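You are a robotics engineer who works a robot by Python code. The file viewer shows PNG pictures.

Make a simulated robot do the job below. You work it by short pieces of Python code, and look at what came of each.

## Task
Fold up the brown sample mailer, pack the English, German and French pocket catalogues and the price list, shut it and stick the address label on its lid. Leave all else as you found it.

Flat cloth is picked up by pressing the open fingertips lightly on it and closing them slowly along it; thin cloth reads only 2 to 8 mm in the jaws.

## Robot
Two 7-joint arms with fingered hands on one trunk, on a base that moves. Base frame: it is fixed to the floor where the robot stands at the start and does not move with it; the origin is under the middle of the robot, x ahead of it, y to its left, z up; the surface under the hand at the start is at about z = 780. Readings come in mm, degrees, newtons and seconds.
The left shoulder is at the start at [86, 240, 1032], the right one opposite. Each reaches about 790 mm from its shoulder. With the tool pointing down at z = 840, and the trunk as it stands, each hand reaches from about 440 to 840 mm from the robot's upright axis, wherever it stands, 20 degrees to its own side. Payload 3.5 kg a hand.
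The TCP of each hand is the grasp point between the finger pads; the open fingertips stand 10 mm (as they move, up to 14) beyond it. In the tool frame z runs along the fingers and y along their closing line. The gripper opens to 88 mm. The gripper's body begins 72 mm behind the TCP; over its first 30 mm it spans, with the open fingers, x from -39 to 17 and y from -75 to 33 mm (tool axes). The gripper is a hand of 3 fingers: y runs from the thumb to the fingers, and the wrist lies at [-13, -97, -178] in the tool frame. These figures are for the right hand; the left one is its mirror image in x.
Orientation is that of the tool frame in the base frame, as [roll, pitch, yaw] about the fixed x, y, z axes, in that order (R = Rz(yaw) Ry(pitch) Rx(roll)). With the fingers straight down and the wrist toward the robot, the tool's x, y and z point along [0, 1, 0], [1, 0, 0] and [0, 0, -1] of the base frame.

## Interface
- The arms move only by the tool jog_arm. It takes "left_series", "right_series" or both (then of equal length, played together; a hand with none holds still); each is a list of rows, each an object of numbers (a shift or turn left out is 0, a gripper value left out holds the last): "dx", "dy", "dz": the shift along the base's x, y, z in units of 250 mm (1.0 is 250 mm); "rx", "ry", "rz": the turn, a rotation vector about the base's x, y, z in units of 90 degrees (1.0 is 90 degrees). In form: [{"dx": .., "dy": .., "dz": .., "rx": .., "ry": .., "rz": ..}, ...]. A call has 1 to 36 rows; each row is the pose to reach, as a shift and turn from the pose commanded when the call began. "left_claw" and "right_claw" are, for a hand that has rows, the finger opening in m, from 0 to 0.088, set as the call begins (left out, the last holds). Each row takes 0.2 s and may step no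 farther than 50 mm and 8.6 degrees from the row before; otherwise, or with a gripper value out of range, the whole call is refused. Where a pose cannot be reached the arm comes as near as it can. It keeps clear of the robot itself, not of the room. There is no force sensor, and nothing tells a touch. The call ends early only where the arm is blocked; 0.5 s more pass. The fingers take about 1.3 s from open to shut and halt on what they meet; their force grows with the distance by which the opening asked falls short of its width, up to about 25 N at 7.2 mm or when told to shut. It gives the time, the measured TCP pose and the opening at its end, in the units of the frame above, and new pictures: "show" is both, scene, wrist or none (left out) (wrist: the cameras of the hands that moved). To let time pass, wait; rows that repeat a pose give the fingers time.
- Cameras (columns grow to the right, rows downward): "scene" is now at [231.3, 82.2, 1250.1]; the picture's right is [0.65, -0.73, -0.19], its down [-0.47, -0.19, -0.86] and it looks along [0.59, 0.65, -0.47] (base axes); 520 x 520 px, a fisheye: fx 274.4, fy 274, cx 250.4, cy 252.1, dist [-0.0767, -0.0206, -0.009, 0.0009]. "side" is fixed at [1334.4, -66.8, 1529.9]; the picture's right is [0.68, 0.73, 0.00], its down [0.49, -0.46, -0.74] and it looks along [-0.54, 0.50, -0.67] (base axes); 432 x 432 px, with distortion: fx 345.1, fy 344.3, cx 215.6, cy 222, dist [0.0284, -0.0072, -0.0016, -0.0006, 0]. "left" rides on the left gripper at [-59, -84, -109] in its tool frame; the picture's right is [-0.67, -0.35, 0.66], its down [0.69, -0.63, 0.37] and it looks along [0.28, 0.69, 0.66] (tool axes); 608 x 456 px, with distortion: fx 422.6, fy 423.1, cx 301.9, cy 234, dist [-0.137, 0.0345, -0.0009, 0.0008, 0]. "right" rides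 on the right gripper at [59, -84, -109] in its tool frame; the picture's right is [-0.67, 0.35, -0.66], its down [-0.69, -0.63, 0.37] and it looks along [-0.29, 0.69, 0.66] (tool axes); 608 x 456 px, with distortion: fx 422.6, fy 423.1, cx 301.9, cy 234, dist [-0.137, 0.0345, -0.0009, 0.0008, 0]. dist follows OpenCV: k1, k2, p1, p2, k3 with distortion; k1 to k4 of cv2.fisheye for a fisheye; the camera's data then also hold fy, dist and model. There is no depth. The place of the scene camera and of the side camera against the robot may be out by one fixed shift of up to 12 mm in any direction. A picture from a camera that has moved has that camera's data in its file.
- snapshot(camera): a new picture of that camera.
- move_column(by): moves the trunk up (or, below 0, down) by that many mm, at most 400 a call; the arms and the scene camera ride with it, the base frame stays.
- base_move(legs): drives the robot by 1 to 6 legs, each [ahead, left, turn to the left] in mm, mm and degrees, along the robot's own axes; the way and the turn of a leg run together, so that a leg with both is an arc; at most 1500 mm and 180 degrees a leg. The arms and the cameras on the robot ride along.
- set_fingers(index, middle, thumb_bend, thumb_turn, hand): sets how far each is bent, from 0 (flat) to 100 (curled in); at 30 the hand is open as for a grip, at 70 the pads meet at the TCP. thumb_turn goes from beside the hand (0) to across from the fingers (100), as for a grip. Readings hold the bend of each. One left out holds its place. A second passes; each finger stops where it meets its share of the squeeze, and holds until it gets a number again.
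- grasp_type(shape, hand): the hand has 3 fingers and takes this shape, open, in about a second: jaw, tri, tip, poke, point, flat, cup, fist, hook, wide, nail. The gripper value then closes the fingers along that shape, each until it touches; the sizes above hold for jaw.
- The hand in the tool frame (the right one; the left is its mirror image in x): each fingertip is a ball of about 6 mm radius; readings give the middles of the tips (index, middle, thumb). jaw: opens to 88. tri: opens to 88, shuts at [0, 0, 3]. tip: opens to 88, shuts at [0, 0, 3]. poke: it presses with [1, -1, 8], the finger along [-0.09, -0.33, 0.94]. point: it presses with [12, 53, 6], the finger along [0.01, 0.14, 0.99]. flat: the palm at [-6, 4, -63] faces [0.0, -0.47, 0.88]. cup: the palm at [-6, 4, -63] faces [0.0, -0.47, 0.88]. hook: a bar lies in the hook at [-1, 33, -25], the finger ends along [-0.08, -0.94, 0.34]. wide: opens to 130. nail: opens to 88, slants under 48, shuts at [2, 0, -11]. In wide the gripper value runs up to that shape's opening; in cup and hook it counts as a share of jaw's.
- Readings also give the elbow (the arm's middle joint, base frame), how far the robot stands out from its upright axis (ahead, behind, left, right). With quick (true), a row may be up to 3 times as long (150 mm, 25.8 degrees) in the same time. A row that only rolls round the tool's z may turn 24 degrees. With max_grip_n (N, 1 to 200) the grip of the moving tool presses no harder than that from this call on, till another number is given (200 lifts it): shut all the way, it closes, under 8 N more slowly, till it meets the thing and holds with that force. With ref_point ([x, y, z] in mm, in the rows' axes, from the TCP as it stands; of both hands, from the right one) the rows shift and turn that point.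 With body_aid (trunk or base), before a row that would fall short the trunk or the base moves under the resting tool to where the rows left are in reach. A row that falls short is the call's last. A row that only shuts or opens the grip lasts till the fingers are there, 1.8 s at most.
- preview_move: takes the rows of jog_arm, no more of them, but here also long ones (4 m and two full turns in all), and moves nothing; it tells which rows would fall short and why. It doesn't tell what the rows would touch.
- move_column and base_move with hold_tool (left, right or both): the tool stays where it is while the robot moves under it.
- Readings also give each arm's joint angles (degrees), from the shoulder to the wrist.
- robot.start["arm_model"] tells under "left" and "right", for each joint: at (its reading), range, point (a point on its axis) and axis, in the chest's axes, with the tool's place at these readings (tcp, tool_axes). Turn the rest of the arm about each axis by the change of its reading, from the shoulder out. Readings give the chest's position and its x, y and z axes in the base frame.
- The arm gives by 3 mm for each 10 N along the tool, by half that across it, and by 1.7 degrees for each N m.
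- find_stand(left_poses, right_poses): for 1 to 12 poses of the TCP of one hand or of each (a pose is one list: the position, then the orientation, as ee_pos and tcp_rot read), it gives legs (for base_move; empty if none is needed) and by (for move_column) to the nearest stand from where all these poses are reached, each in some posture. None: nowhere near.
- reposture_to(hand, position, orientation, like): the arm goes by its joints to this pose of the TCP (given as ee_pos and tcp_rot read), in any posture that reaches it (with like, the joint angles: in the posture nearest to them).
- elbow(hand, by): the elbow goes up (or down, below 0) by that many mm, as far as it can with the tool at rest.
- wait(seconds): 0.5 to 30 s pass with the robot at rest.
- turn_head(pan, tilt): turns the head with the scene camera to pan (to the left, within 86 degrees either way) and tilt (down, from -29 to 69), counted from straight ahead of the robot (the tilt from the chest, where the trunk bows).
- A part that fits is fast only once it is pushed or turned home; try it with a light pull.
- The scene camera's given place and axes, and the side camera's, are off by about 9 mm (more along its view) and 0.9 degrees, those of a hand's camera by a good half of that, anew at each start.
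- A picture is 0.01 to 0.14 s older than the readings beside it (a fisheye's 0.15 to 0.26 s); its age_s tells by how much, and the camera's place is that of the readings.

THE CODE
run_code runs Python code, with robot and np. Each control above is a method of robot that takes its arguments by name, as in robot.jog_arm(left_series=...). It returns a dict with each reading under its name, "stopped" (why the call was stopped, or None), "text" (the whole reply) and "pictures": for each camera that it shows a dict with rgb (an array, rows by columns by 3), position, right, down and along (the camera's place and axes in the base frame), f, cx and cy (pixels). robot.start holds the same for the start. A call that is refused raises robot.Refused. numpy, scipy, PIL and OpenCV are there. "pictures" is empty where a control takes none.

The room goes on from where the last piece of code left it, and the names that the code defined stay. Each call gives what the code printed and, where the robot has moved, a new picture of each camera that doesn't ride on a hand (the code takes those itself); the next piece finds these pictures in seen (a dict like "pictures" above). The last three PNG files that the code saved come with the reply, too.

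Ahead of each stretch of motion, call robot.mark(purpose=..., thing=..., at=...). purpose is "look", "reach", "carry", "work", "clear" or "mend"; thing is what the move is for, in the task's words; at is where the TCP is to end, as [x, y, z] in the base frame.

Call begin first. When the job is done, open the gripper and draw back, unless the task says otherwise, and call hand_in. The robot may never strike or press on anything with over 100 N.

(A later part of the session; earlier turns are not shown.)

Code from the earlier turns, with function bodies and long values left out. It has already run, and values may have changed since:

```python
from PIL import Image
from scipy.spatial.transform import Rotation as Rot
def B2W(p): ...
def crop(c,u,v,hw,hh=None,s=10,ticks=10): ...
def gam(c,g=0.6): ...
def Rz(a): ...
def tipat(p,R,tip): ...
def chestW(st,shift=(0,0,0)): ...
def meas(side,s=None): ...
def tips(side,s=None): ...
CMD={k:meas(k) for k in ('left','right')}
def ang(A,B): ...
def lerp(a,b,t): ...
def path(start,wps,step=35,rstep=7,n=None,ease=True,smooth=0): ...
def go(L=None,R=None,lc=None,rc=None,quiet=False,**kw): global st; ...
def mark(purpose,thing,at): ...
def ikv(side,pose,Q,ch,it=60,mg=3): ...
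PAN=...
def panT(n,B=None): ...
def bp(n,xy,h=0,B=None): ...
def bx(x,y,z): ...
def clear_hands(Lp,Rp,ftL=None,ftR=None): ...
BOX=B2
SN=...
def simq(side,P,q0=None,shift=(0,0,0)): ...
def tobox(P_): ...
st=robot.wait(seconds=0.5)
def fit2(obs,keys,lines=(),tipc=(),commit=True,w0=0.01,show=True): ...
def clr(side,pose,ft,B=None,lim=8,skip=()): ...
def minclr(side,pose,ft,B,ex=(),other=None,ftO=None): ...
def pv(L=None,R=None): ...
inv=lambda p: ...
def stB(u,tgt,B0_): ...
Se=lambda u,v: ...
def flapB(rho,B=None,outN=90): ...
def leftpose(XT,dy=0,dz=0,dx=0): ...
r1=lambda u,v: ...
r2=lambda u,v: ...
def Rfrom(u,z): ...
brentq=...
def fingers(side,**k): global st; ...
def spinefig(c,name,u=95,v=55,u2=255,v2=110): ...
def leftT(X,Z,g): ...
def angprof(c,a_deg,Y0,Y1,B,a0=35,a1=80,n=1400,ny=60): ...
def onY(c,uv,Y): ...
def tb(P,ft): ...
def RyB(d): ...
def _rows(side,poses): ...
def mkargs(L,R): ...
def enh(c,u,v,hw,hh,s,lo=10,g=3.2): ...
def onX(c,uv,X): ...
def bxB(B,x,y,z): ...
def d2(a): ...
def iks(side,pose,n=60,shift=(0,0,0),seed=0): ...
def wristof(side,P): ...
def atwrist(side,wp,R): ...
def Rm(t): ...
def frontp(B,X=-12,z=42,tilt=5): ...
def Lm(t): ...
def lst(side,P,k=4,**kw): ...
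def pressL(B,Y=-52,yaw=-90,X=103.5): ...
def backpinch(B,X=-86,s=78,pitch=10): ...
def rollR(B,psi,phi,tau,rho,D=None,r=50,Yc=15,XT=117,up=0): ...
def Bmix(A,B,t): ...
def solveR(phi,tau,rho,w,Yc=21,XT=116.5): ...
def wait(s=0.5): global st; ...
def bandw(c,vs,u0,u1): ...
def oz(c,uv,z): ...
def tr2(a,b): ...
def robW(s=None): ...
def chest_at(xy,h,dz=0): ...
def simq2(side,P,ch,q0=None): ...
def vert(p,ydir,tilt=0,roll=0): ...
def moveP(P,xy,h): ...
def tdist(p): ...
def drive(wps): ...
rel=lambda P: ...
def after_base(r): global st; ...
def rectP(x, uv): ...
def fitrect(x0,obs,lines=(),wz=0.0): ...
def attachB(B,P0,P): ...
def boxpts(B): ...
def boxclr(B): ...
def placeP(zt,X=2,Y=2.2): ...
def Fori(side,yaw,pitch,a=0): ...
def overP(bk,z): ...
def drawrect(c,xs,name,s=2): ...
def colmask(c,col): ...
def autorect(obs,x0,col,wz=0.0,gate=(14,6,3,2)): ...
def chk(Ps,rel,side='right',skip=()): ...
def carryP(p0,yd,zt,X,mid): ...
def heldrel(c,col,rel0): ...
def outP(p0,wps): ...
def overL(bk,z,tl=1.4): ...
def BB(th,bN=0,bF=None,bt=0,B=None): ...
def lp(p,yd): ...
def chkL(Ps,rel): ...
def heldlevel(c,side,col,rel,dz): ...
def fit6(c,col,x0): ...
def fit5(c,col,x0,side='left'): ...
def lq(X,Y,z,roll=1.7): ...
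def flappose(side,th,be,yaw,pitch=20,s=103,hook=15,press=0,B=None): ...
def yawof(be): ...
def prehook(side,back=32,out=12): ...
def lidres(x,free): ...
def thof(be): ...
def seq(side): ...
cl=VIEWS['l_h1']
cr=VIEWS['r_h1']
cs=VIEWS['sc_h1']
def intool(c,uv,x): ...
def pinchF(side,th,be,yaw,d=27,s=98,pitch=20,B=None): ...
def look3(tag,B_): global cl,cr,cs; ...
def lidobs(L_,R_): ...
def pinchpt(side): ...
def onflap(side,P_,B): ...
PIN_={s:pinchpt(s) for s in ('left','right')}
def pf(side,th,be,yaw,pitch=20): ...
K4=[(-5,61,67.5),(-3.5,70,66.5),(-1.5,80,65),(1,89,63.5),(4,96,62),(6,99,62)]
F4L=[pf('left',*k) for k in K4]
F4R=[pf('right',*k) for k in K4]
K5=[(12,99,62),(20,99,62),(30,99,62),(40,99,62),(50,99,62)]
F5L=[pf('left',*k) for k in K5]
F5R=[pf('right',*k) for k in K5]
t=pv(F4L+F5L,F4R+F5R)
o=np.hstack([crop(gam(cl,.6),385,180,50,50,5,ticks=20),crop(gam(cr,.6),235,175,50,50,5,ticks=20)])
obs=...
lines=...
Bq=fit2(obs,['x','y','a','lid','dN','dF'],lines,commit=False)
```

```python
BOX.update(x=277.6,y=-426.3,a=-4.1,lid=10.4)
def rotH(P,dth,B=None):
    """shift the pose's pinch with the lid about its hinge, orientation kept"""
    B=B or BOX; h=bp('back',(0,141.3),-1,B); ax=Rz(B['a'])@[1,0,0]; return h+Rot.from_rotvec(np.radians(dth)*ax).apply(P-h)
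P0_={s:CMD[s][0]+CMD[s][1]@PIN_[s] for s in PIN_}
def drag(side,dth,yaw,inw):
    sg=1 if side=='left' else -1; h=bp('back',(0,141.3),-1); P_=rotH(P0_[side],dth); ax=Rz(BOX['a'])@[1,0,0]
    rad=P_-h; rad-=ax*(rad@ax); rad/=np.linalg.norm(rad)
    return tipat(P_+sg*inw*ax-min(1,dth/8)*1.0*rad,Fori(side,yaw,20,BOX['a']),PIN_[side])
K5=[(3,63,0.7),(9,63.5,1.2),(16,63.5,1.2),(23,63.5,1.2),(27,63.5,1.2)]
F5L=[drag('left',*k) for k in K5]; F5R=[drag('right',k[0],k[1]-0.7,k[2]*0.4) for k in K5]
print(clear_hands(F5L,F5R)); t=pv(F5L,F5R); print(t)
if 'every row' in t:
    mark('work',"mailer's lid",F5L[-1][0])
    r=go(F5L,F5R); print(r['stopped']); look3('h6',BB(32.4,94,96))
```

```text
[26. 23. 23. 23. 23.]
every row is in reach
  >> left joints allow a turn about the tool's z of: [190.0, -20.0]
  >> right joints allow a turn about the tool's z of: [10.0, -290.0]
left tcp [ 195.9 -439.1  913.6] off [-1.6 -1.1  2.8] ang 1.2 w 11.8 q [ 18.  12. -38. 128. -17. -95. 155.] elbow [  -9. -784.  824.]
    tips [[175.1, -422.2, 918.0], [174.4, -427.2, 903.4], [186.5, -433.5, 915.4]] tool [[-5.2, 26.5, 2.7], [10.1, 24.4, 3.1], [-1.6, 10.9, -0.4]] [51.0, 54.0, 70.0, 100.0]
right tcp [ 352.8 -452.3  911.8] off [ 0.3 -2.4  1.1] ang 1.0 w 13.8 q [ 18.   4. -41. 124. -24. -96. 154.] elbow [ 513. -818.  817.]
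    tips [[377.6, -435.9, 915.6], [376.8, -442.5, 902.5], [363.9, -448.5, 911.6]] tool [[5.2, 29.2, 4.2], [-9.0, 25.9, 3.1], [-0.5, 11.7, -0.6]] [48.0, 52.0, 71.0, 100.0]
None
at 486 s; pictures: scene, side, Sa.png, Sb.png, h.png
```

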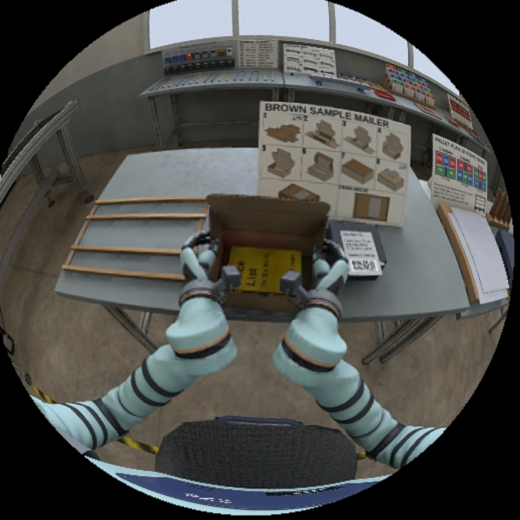

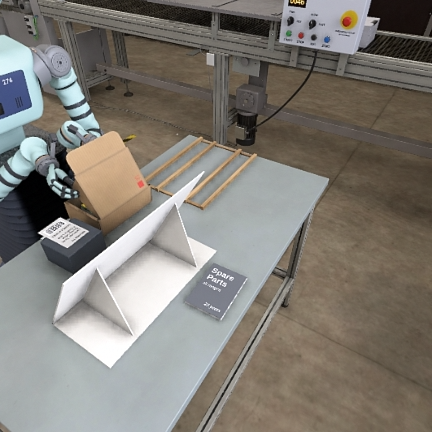

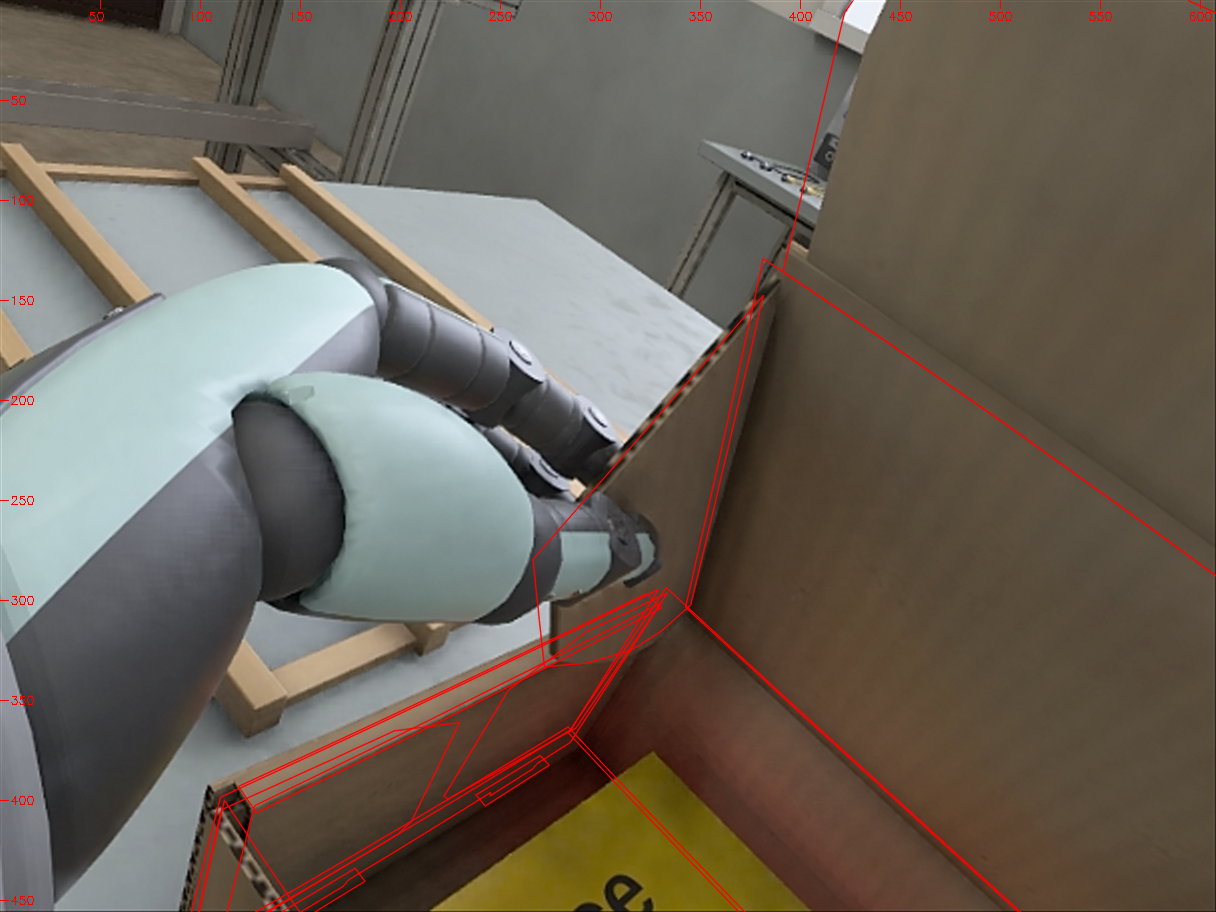

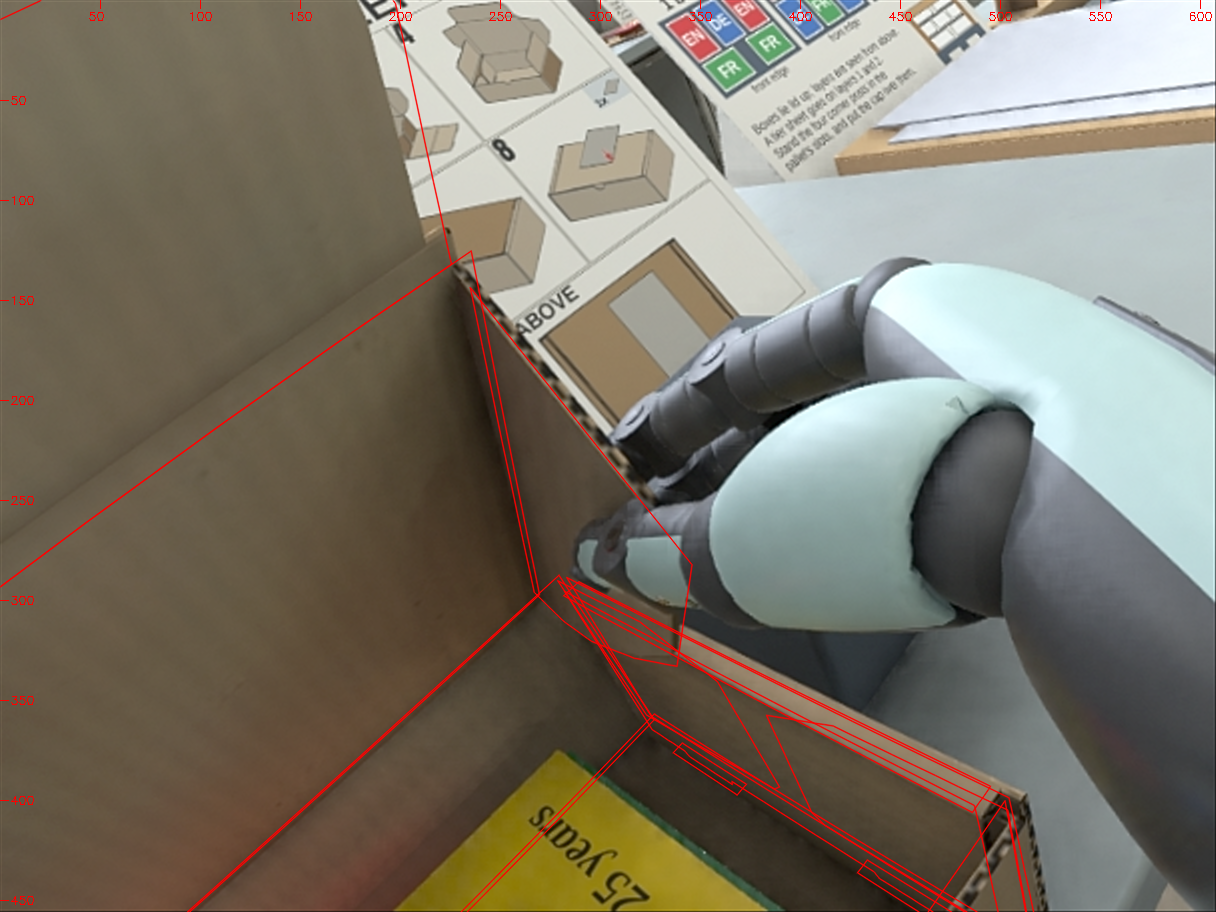

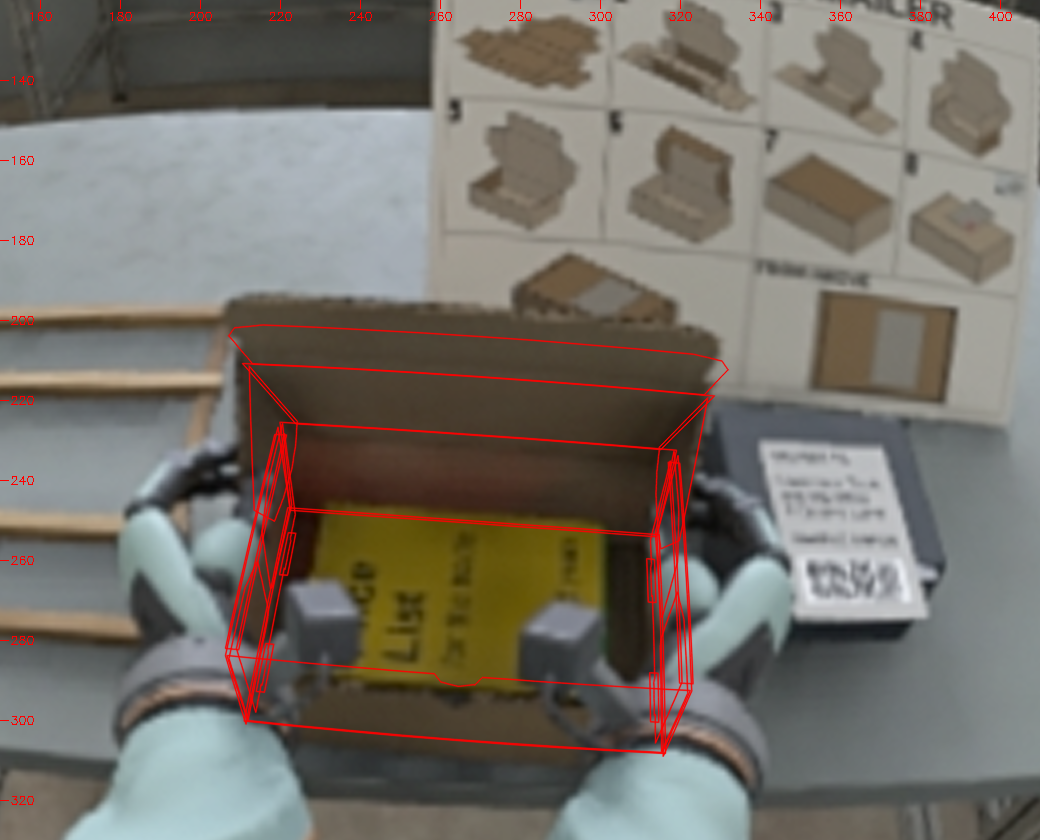

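```python
o=np.hstack([crop(gam(cl,.45),300,320,55,45,5.5,ticks=20),crop(gam(cr,.45),310,320,55,45,5.5,ticks=20)])
o2=np.hstack([crop(gam(cl,.55),130,410,55,45,5.5,ticks=20),crop(gam(cr,.55),490,410,55,45,5.5,ticks=20)]); Image.fromarray(np.vstack([o,o2])).save('Sa.png')
o=np.hstack([crop(gam(cl,.6),395,135,40,40,6,ticks=20),crop(gam(cr,.6),225,125,40,40,6,ticks=20)]); Image.fromarray(o).save('Sb.png')
```

```text
at 486 s; pictures: Sa.png, Sb.png
```

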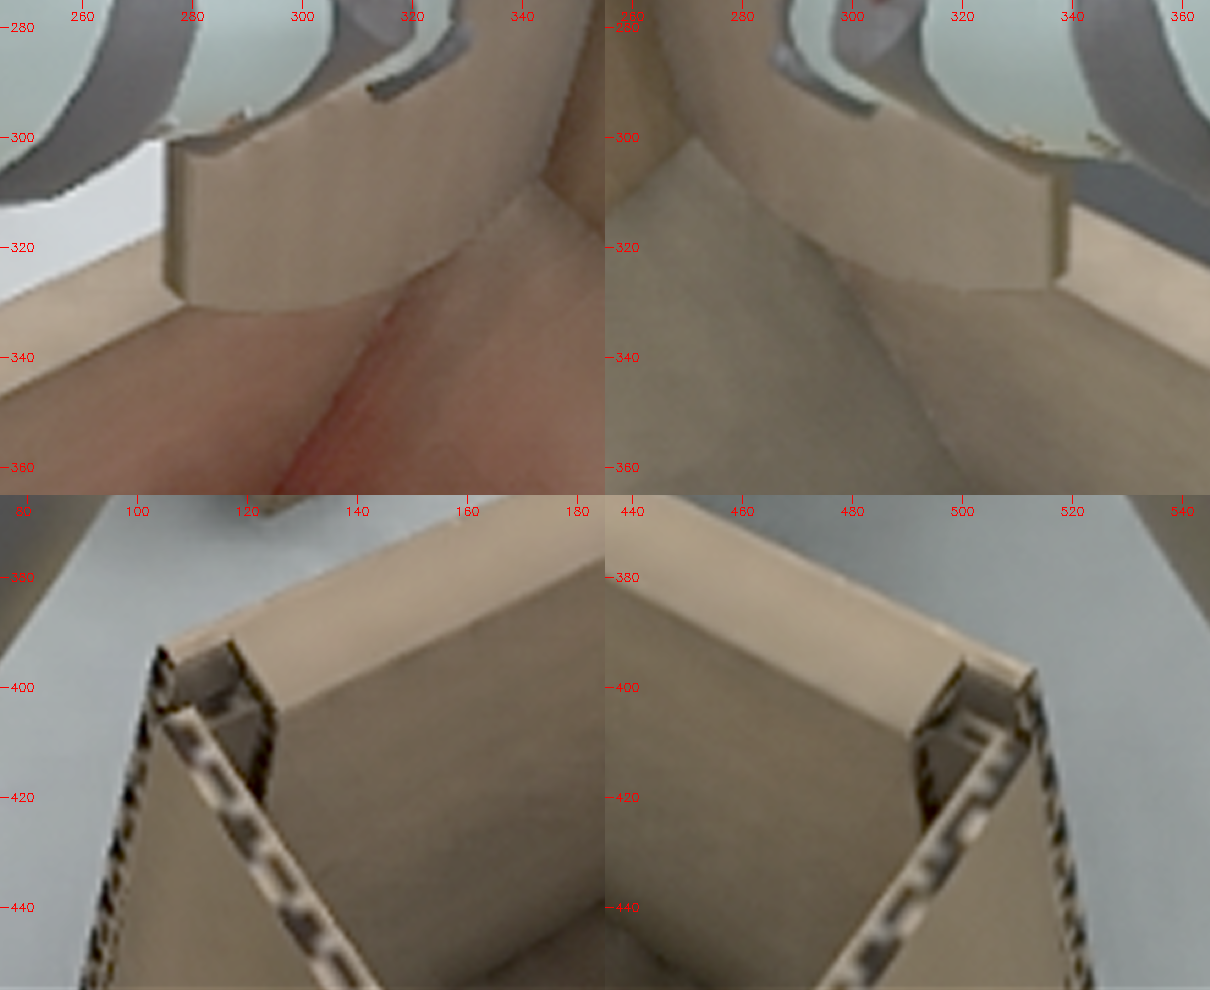

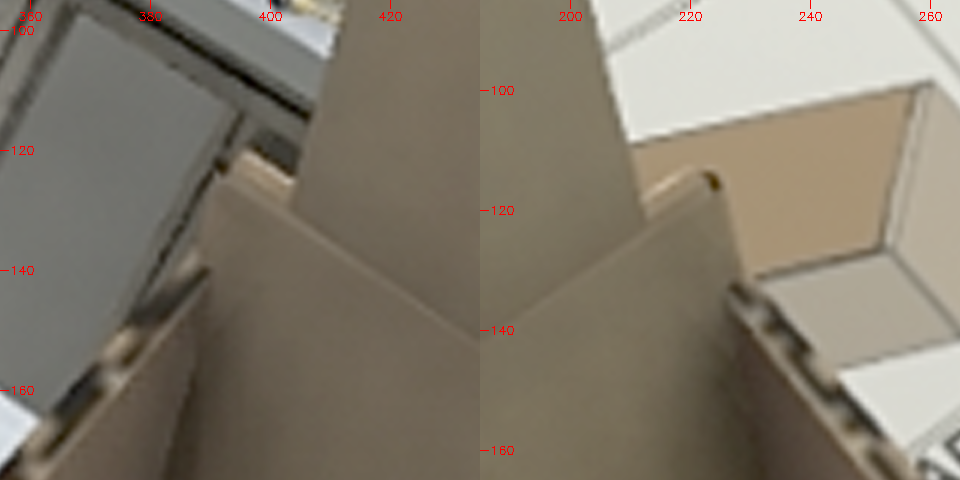

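```python
obs=lidobs({'corner':(392.5,124),'low':(279,330.5),'tuck':(404,130.5),'hinge':(343.5,307.5)},{'corner':(223.5,117),'low':(336.5,327.5),'tuck':(212.5,123),'hinge':(271.5,300)})
obs+=[(cl,('spN',(-186.7,-68),-2),(125,404.5)),(cl,('outN',(-180.2,-72.5),-2),(104,392.5)),(cr,('spF',(186.7,-68),-2),(491,408.5)),(cr,('outF',(180.2,-72.5),-2),(513,396.5)),
      (cl,('front',(-108.2,-140.5),0),(109.5,403.5)),(cr,('front',(108.2,-140.5),0),(506.5,408))]
lines=[(cl,('dN',(-99.5,273.5),(-160,252.3),0),(357,176)),(cr,('dF',(99.5,273.5),(160,252.3),0),(254,165)),(cl,('dN',(-160,252),(-160,204),0),(279,303)),(cr,('dF',(160,252),(160,204),0),(336.5,307)),
       (cl,('spN',(-186.7,-68),(-186.7,68),-2),(245,347.5)),(cr,('spF',(186.7,-68),(186.7,68),-2),(365,342.5)),(cl,('front',(-108,-140.5),(-20,-140.5),0),(144.5,455)),(cr,('front',(108,-140.5),(20,-140.5),0),(474,455))]
BOX.update(lid=34,dN=94,dF=96)
Bq=fit2(obs,['x','y','a','lid','back','front','dN','dF'],lines,commit=False); Bq2=fit2(obs,['x','y','a','lid','back','front','dz','dN','dF'],lines,commit=False)
for side in ('left','right'):
    p,R=meas(side); print(side,[onflap(side,t,Bq).round(1).tolist() for t in tips(side)], Rot.from_matrix(R@CMD[side][1].T).as_rotvec(degrees=True).round(1))
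for n in ('dN','dF'): print(n,tobox(bp(n,PAN[n][3],-2,Bq)).round(1).tolist())
```

```text
{'x': 277.4, 'y': -428.3, 'a': -4.5, 'lid': 35.4, 'back': 84.2, 'front': 88.7, 'dN': 95.8, 'dF': 95.9} resid [[0.2, -2.6], [0.2, -2.5], [-1.5, -2.8], [-0.9, -3.3], [2.2, 0.1], [-0.4, -1.2], [3.3, 0.6], [0.1, -2.4], [0.7, 0.4], [-0.3, 1.5], [-0.7, -0.0], [-0.0, 1.7], [-1.4, -3.0], [1.8, -3.5]] [2.0, -1.7, 0.7, 0.1, 0.6, -0.5, -0.5, -0.4]
{'x': 277.4, 'y': -428.0, 'a': -4.5, 'lid': 34.3, 'back': 84.9, 'front': 88.7, 'dz': -0.9, 'dN': 95.7, 'dF': 95.9} resid [[0.7, -2.0], [-0.2, -2.2], [-1.1, -2.2], [-1.8, -2.1], [1.7, 0.6], [-0.0, -0.9], [2.8, 1.1], [1.1, -1.2], [1.2, 1.3], [0.3, 2.5], [-1.2, 0.8], [-0.6, 2.6], [-0.9, -2.1], [1.2, -2.6]] [2.5, -2.3, 0.7, 0.2, -0.2, 0.3, -0.6, -0.4]
left [[36.1, 97.8, -6.6], [47.6, 87.7, -8.1], [47.6, 100.8, 4.6]] [0.8 0.4 0.7]
right [[35.7, 94.7, -4.6], [47.9, 86.7, -5.7], [50.7, 98.1, 6.6]] [ 0.5 -0.4 -0.7]
dN [[-100.0, 76.1, 70.1], [-98.7, 61.5, 66.4], [-97.4, 44.5, 68.2], [-95.7, 17.5, 79.3], [-94.5, -6.0, 92.4], [-94.6, -30.2, 135.0], [-100.4, 12.2, 182.2]]
dF [[100.9, 74.8, 70.1], [99.4, 60.3, 66.4], [97.8, 43.2, 68.2], [95.8, 16.3, 79.3], [94.2, -7.2, 92.4], [94.1, -31.4, 135.0], [100.5, 10.9, 182.2]]
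at 486 s; pictures: none, as the robot has not moved
```

```python
K6=[(31,63.5,1.2),(38,63.5,1.0),(44,63.2,0.6),(47,63,0.3)]
F6L=[drag('left',*k) for k in K6]; F6R=[drag('right',k[0],k[1]-0.7,k[2]*0.4) for k in K6]
t=pv(F6L,F6R); print(t)
if 'every row' in t:
    mark('work',"mailer's lid",F6L[-1][0])
    r=go(F6L,F6R); print(r['stopped'])
    BOX.update(x=277.4,y=-428.2,a=-4.5,back=84.5,front=88.7); look3('h7',BB(49.5,95,95))
```

```text
every row is in reach
  >> left joints allow a turn about the tool's z of: [180.0, -30.0]
  >> right joints allow a turn about the tool's z of: [20.0, -280.0]
left tcp [ 195.  -454.3  878.2] off [-0.4 -0.7  0.8] ang 1.2 w 11.4 q [ 12.  13. -40. 126. -24. -87. 156.] elbow [ -16. -820.  815.]
    tips [[174.7, -437.6, 882.0], [174.6, -442.6, 867.5], [187.0, -449.5, 880.0]] tool [[-4.6, 26.0, 2.7], [10.5, 23.3, 3.5], [-1.6, 9.4, -0.5]] [51.0, 55.0, 70.0, 100.0]
right tcp [ 352.4 -467.1  877.3] off [ 0.6 -1.7 -0. ] ang 0.7 w 12.2 q [ 14.   8. -44. 122. -28. -93. 160.] elbow [ 528. -840.  812.]
    tips [[377.1, -451.7, 881.4], [373.2, -457.6, 867.2], [362.6, -463.4, 878.8]] tool [[5.4, 28.7, 2.9], [-9.3, 22.8, 4.1], [1.2, 10.8, -1.1]] [50.0, 53.0, 70.0, 100.0]
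None
at 488 s; pictures: scene, side, Sa.png, Sb.png, h.png
```

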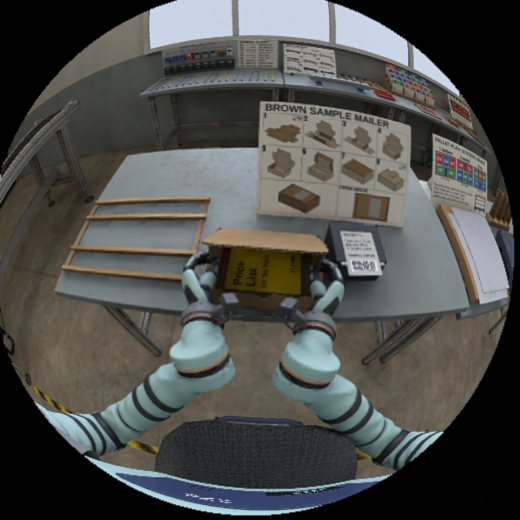

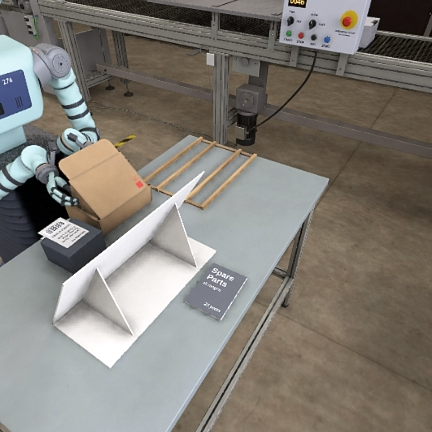

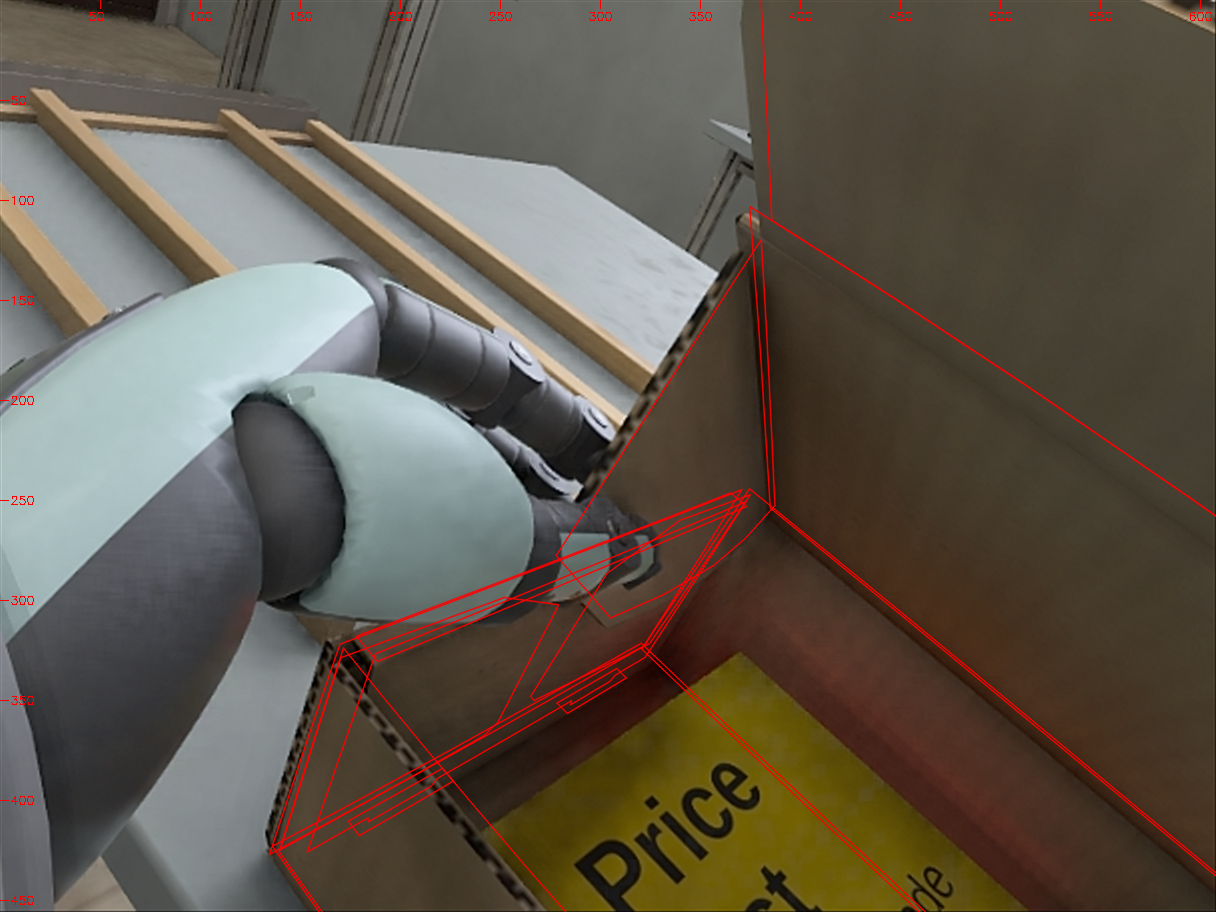

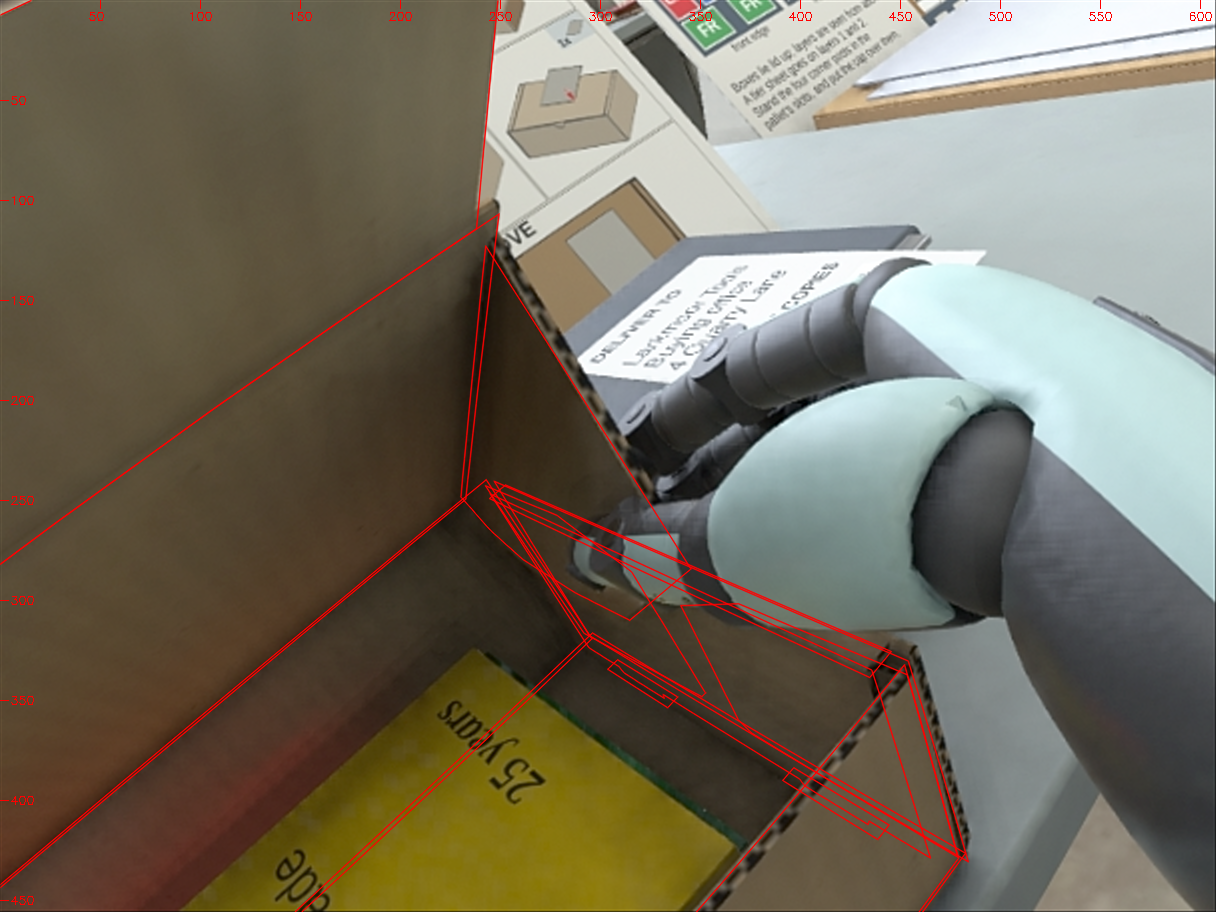

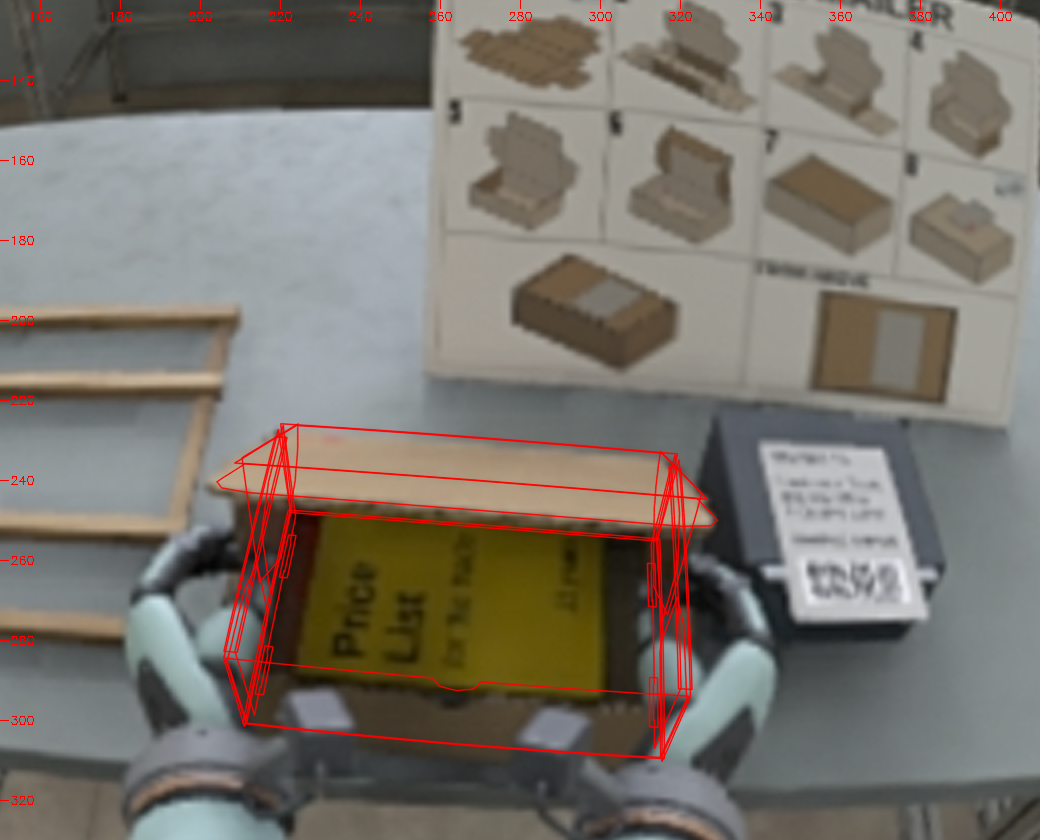

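```python
BOX.update(BB(50,93,93)); 
FTT=np.array([[5.3,43.2,2.3],[-9.2,43.8,2.9],[0.6,-44,1.8]])
def tuckpose(th,bt,tilt,r=45,off=0,X=0,B=None):
    Bq=BB(th,89,89,bt,B); t=bp('tuck',(X,280.8+r),-8.3-off,Bq); return tipat(t,vert([0,0,0],90+Bq['a'],tilt)[1],FTT[2])
def fgap(P,th,B=None):
    T=panT('lid',BB(th,B=B)); q=(P[0]+FTT[:2]@P[1].T-T[:3,3])@T[:3,:3]; return (-q[:,2]-2-6).min(),(q[:,1]-141.3).mean()
for th,bt in [(50,0),(50,20),(50,42),(50,55),(50.5,68),(51,80),(52.5,91),(55,100),(58,106),(62,108),(66,108),(69,107)]:
    tl=brentq(lambda t:fgap(tuckpose(th,bt,t),th)[0],-60,40); P=tuckpose(th,bt,max(tl,-2)); Bq=BB(th,89,89,bt)
    print(th,bt,'touch tilt',round(tl,1),tobox(P[0]).round(),'thumb',tobox(P[0]+P[1]@FTT[2]).round(),'s',round(fgap(P,th)[1]),'tip',tobox(bp('tuck',(0,342.5),-2,Bq)).round(),clr('right',P,FTT,Bq,5))
print(tobox(bp('front',(0,-140.5),0)).round(1),tobox(bp('back',(0,141.3),-1)).round(1))
```

```text
50 0 touch tilt -39.5 [  1. -15. 193.] thumb [ -0. -59. 193.] s 115 tip [ -0. -75. 199.] ['tuck:t_tip:-0']
50 20 touch tilt -29.1 [  1. -25. 181.] thumb [ -0. -69. 181.] s 115 tip [ -0. -86. 180.] ['tuck:t_tip:-0']
50 42 touch tilt -18.1 [  1. -30. 164.] thumb [  0. -74. 164.] s 108 tip [ -0. -91. 157.] ['tuck:t_tip:-0']
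50 55 touch tilt -12.4 [  1. -30. 154.] thumb [ -0. -74. 154.] s 102 tip [ -0. -89. 143.] ['tuck:t_tip:-0']
50.5 68 touch tilt -7.2 [  1. -29. 143.] thumb [ -0. -73. 142.] s 93 tip [ -0. -84. 129.] ['tuck:t_tip:-0']
51 80 touch tilt -3.5 [  1. -25. 133.] thumb [ -0. -69. 132.] s 84 tip [  0. -78. 117.] ['lid:m_tip:2', 'tuck:t_tip:-0']
52.5 91 touch tilt -0.4 [  1. -21. 123.] thumb [ -0. -65. 122.] s 76 tip [ -0. -70. 105.] ['lid:m_tip:-0', 'tuck:t_tip:-0']
55 100 touch tilt 2.5 [  1. -18. 115.] thumb [ -0. -62. 111.] s 69 tip [ -0. -63.  93.] ['lid:m_tip:0', 'tuck:t_tip:-0']
58 106 touch tilt 5.2 [  1. -16. 107.] thumb [ -0. -60. 101.] s 64 tip [ -0. -58.  84.] ['lid:m_tip:0', 'tuck:t_tip:-0']
62 108 touch tilt 9.1 [  1. -17. 100.] thumb [ -0. -60.  91.] s 62 tip [ -0. -57.  74.] ['lid:t1:-1', 'tuck:t1:-2']
66 108 touch tilt 13.1 [  1. -19.  93.] thumb [ -0. -61.  81.] s 62 tip [ -0. -57.  64.] ['lid:t1:-1', 'tuck:t1:-2']
69 107 touch tilt 16.2 [  1. -21.  88.] thumb [ -0. -63.  74.] s 63 tip [ -0. -58.  57.] ['lid:m_tip:-0', 'tuck:t1:-1']
[ -0.  -71.9  68.2] [-0.  78.  68.7]
at 488 s; pictures: none, as the robot has not moved
```

```python
p0=CMD['right']; T0_=tuckpose(50,0,0,off=10); print(ang(p0[1],T0_[1]),tobox(p0[0]).round())
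Rf=lambda f:lerp(p0,T0_,f)[1]
PB=[p0]+path(p0,[(bx(92,-52,98),p0[1],14),(bx(128,-78,128),Rf(0.2),28),(bx(135,-82,180),Rf(0.48),30),(bx(95,-55,226),Rf(0.76),30),(bx(22,-18,222),Rf(0.97),28),(*T0_,16)],rstep=7.6,smooth=0.7)
ftl=np.array(st['left_fingertips']); LH=(CMD['left'][0]+Rz(BOX['a'])@[-4,0,0],CMD['left'][1])
Bq=BB(50,89,89,0)
for p in PB: print(tobox(p[0]).round(),minclr('right',p,FTT,Bq,other=LH,ftO=ftl))
PLh=[lerp(CMD['left'],LH,f) for f in (0.3,0.7,1)]
TK=[tuckpose(50,bt,0) for bt in (0,9,20,31,40)]
print(pv(PLh,PB+TK)); 
for bt,p in zip((0,9,20,31,40),TK): print(bt,minclr('left',LH,ftl,BB(50,89,89,bt),ex=[('dN',SN)],other=p,ftO=FTT))
for bt in (45,50,55,60): print(bt,minclr('left',LH,ftl,BB(50,89,89,bt),ex=[(n,SN) for n in PAN if n!='tuck']))
```

```text
90.74121103404833 [ 77. -31.  95.]
[ 77. -31.  95.] (6.3, 'dF:i_tip')
[ 81. -37.  96.] (10.2, 'dF:i_tip')
[ 90. -48.  98.] (18.6, 'dF:i_tip')
[101. -59. 106.] (24.3, 'label:m_tip')
[116. -70. 118.] (33.5, 'label:m_tip')
[127. -77. 132.] (48.9, 'label:m_tip')
[130. -79. 147.] (53.0, 'lid:i_tip')
[133. -81. 162.] (50.9, 'tuck:t3')
[133. -81. 177.] (46.2, 'tuck:t_tip')
[125. -76. 191.] (36.8, 'tuck:t_tip')
[114. -68. 205.] (26.6, 'tuck:t_tip')
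[102. -60. 218.] (20.5, 'tuck:t_tip')
[ 84. -50. 225.] (16.9, 'tuck:t_tip')
[ 60. -37. 224.] (12.6, 'tuck:t_tip')
[ 36. -25. 223.] (14.1, 'tuck:t_tip')
[ 18. -16. 217.] (15.6, 'tuck:t_tip')
[  6. -11. 207.] (11.9, 'tuck:t_tip')
[  1.  -8. 202.] (9.8, 'tuck:t_tip')
right hand would fall short: row 7, 8, 9, 10, 11, 12, 13, 14, 15, 16, 17, 18, 19, 20, 21, 22, 23 (row 7: joint 4 at its end (1 is at the shoulder); short by 16.0 mm and 8.0 degrees; another posture of the arm reaches the last pose; with body_aid the robot look
0 (7.9, 'spN:m_tip')
9 (7.9, 'spN:m_tip')
20 (7.9, 'spN:m_tip')
31 (7.9, 'spN:m_tip')
40 (7.9, 'spN:m_tip')
45 (12.9, 'tuck:thenar')
50 (8.0, 'tuck:thenar')
55 (3.7, 'tuck:thenar')
60 (0.2, 'tuck:thenar')
at 488 s; pictures: scene, side
```

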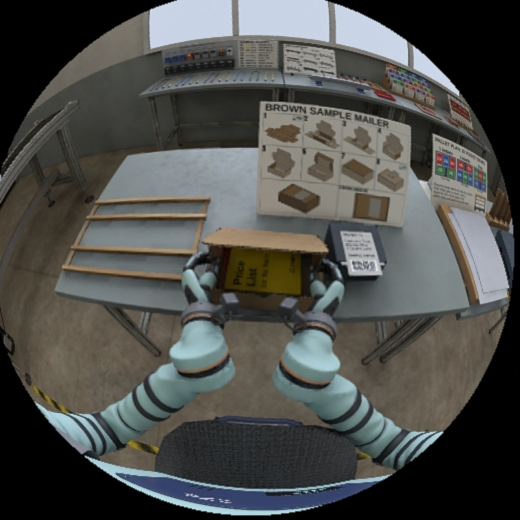

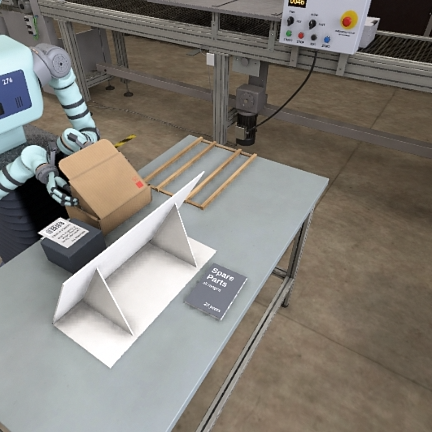

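```python
shR=B2W(st['chest position'])*0+simq('right',[CMD['right']])[0][2]*0
ch=chestW(st); _,_,Ps_=ikv('right',CMD['right'],[np.array(st['right_joint angles'],float)],ch,it=1); shR=Ps_[0,1]; print(shR.round())
PB=[p0]+path(p0,[(bx(90,-48,98),p0[1],14),(bx(128,-55,112),Rf(0.06),24),(bx(158,-25,150),Rf(0.28),30),(bx(152,5,200),Rf(0.52),30),(bx(100,3,228),Rf(0.78),30),(bx(24,-10,222),Rf(0.97),30),(*T0_,16)],rstep=7.6,smooth=0.7)
for p in PB: print(tobox(p[0]).round(),np.linalg.norm(wristof('right',p)-shR).round(),minclr('right',p,FTT,Bq,other=LH,ftO=ftl))
print(pv(PLh,PB+TK))
```

```text
[ 511. -876. 1112.]
[ 77. -31.  95.] 336.0 (6.3, 'dF:i_tip')
[ 81. -37.  96.] 330.0 (10.3, 'dF:i_tip')
[ 92. -46.  99.] 316.0 (20.2, 'label:m4')
[109. -52. 105.] 296.0 (16.7, 'label:m_tip')
[128. -51. 115.] 276.0 (23.5, 'label:m_tip')
[140. -43. 128.] 262.0 (24.8, 'dF:t_tip')
[151. -32. 142.] 256.0 (26.1, 'dF:t_tip')
[156. -21. 157.] 256.0 (28.4, 'lid:t_tip')
[155. -11. 173.] 264.0 (25.7, 'lid:t_tip')
[153.  -1. 190.] 277.0 (28.7, 'tuck:t_tip')
[145.   4. 203.] 291.0 (30.5, 'tuck:t_tip')
[129.   4. 212.] 306.0 (27.6, 'tuck:t_tip')
[113.   4. 221.] 323.0 (29.2, 'tuck:t_tip')
[ 93.   2. 226.] 342.0 (31.8, 'tuck:t_tip')
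[ 67.  -3. 225.] 362.0 (28.9, 'tuck:t_tip')
[ 39.  -7. 223.] 384.0 (24.9, 'tuck:t_tip')
[ 19.  -9. 217.] 401.0 (19.8, 'tuck:t_tip')
[  6.  -9. 207.] 410.0 (13.1, 'tuck:t_tip')
[  1.  -8. 202.] 414.0 (9.8, 'tuck:t_tip')
every row is in reach
at 488 s; pictures: scene, side
```

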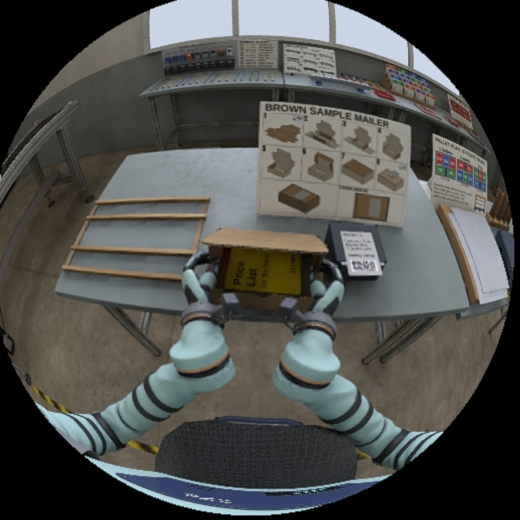

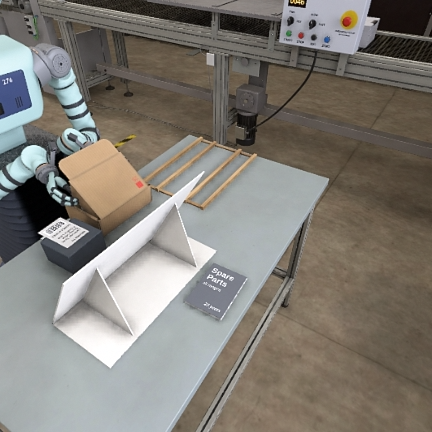

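```python
PB=[p0,p0]+path(p0,[(bx(90,-46,98),p0[1],14),(bx(126,-50,112),Rf(0.05),24),(bx(152,-12,150),Rf(0.26),30),(bx(148,12,200),Rf(0.52),30),(bx(100,5,228),Rf(0.78),30),(bx(24,-10,222),Rf(0.97),30),(*T0_,16)],rstep=7.6,smooth=0.7)
print(min(np.linalg.norm(wristof('right',p)-shR) for p in PB).round(),min(minclr('right',p,FTT,Bq,other=LH,ftO=ftl) for p in PB[4:-1]))
t=pv(PLh,PB); print(t)
if 'every row' in t:
    mark('reach',"mailer's tuck flap",PB[-1][0])
    r=go(PLh,PB,rc=78,max_grip_n=22); print(r['stopped']); look3('t0',Bq)
```

```text
267.0 (13.1, 'tuck:t_tip')
every row is in reach
  >> left joints allow a turn about the tool's z of: [280.0, -30.0]
  >> right joints allow a turn about the tool's z of: [60.0, -150.0]
left tcp [ 191.7 -453.7  877.2] off [ 0.3 -0.5 -0.2] ang 0.9 w 10.0 q [ 12.  14. -40. 127. -24. -87. 156.] elbow [ -14. -820.  813.]
    tips [[174.9, -436.5, 880.2], [172.1, -441.7, 867.8], [181.7, -449.5, 879.3]] tool [[-4.7, 23.3, 4.9], [9.0, 22.9, 3.6], [-1.3, 10.8, -2.1]] [53.0, 55.0, 70.0, 100.0]
right tcp [ 275.8 -436.1  984.6] off [-1.6  0.4 -0.1] ang 0.2 w 78.2 q [  83.   26.  -51.  108.   98. -144.  136.] elbow [ 549. -564. 1061.]
    tips [[274.7, -390.6, 980.2], [288.2, -392.1, 982.1], [271.6, -481.9, 981.4]] tool [[4.8, 45.2, 4.5], [-8.8, 44.8, 2.6], [0.4, -46.0, 3.1]] [35.0, 34.0, 34.0, 97.0]
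None
at 492 s; pictures: scene, side, Sa.png, Sb.png, h.png
```

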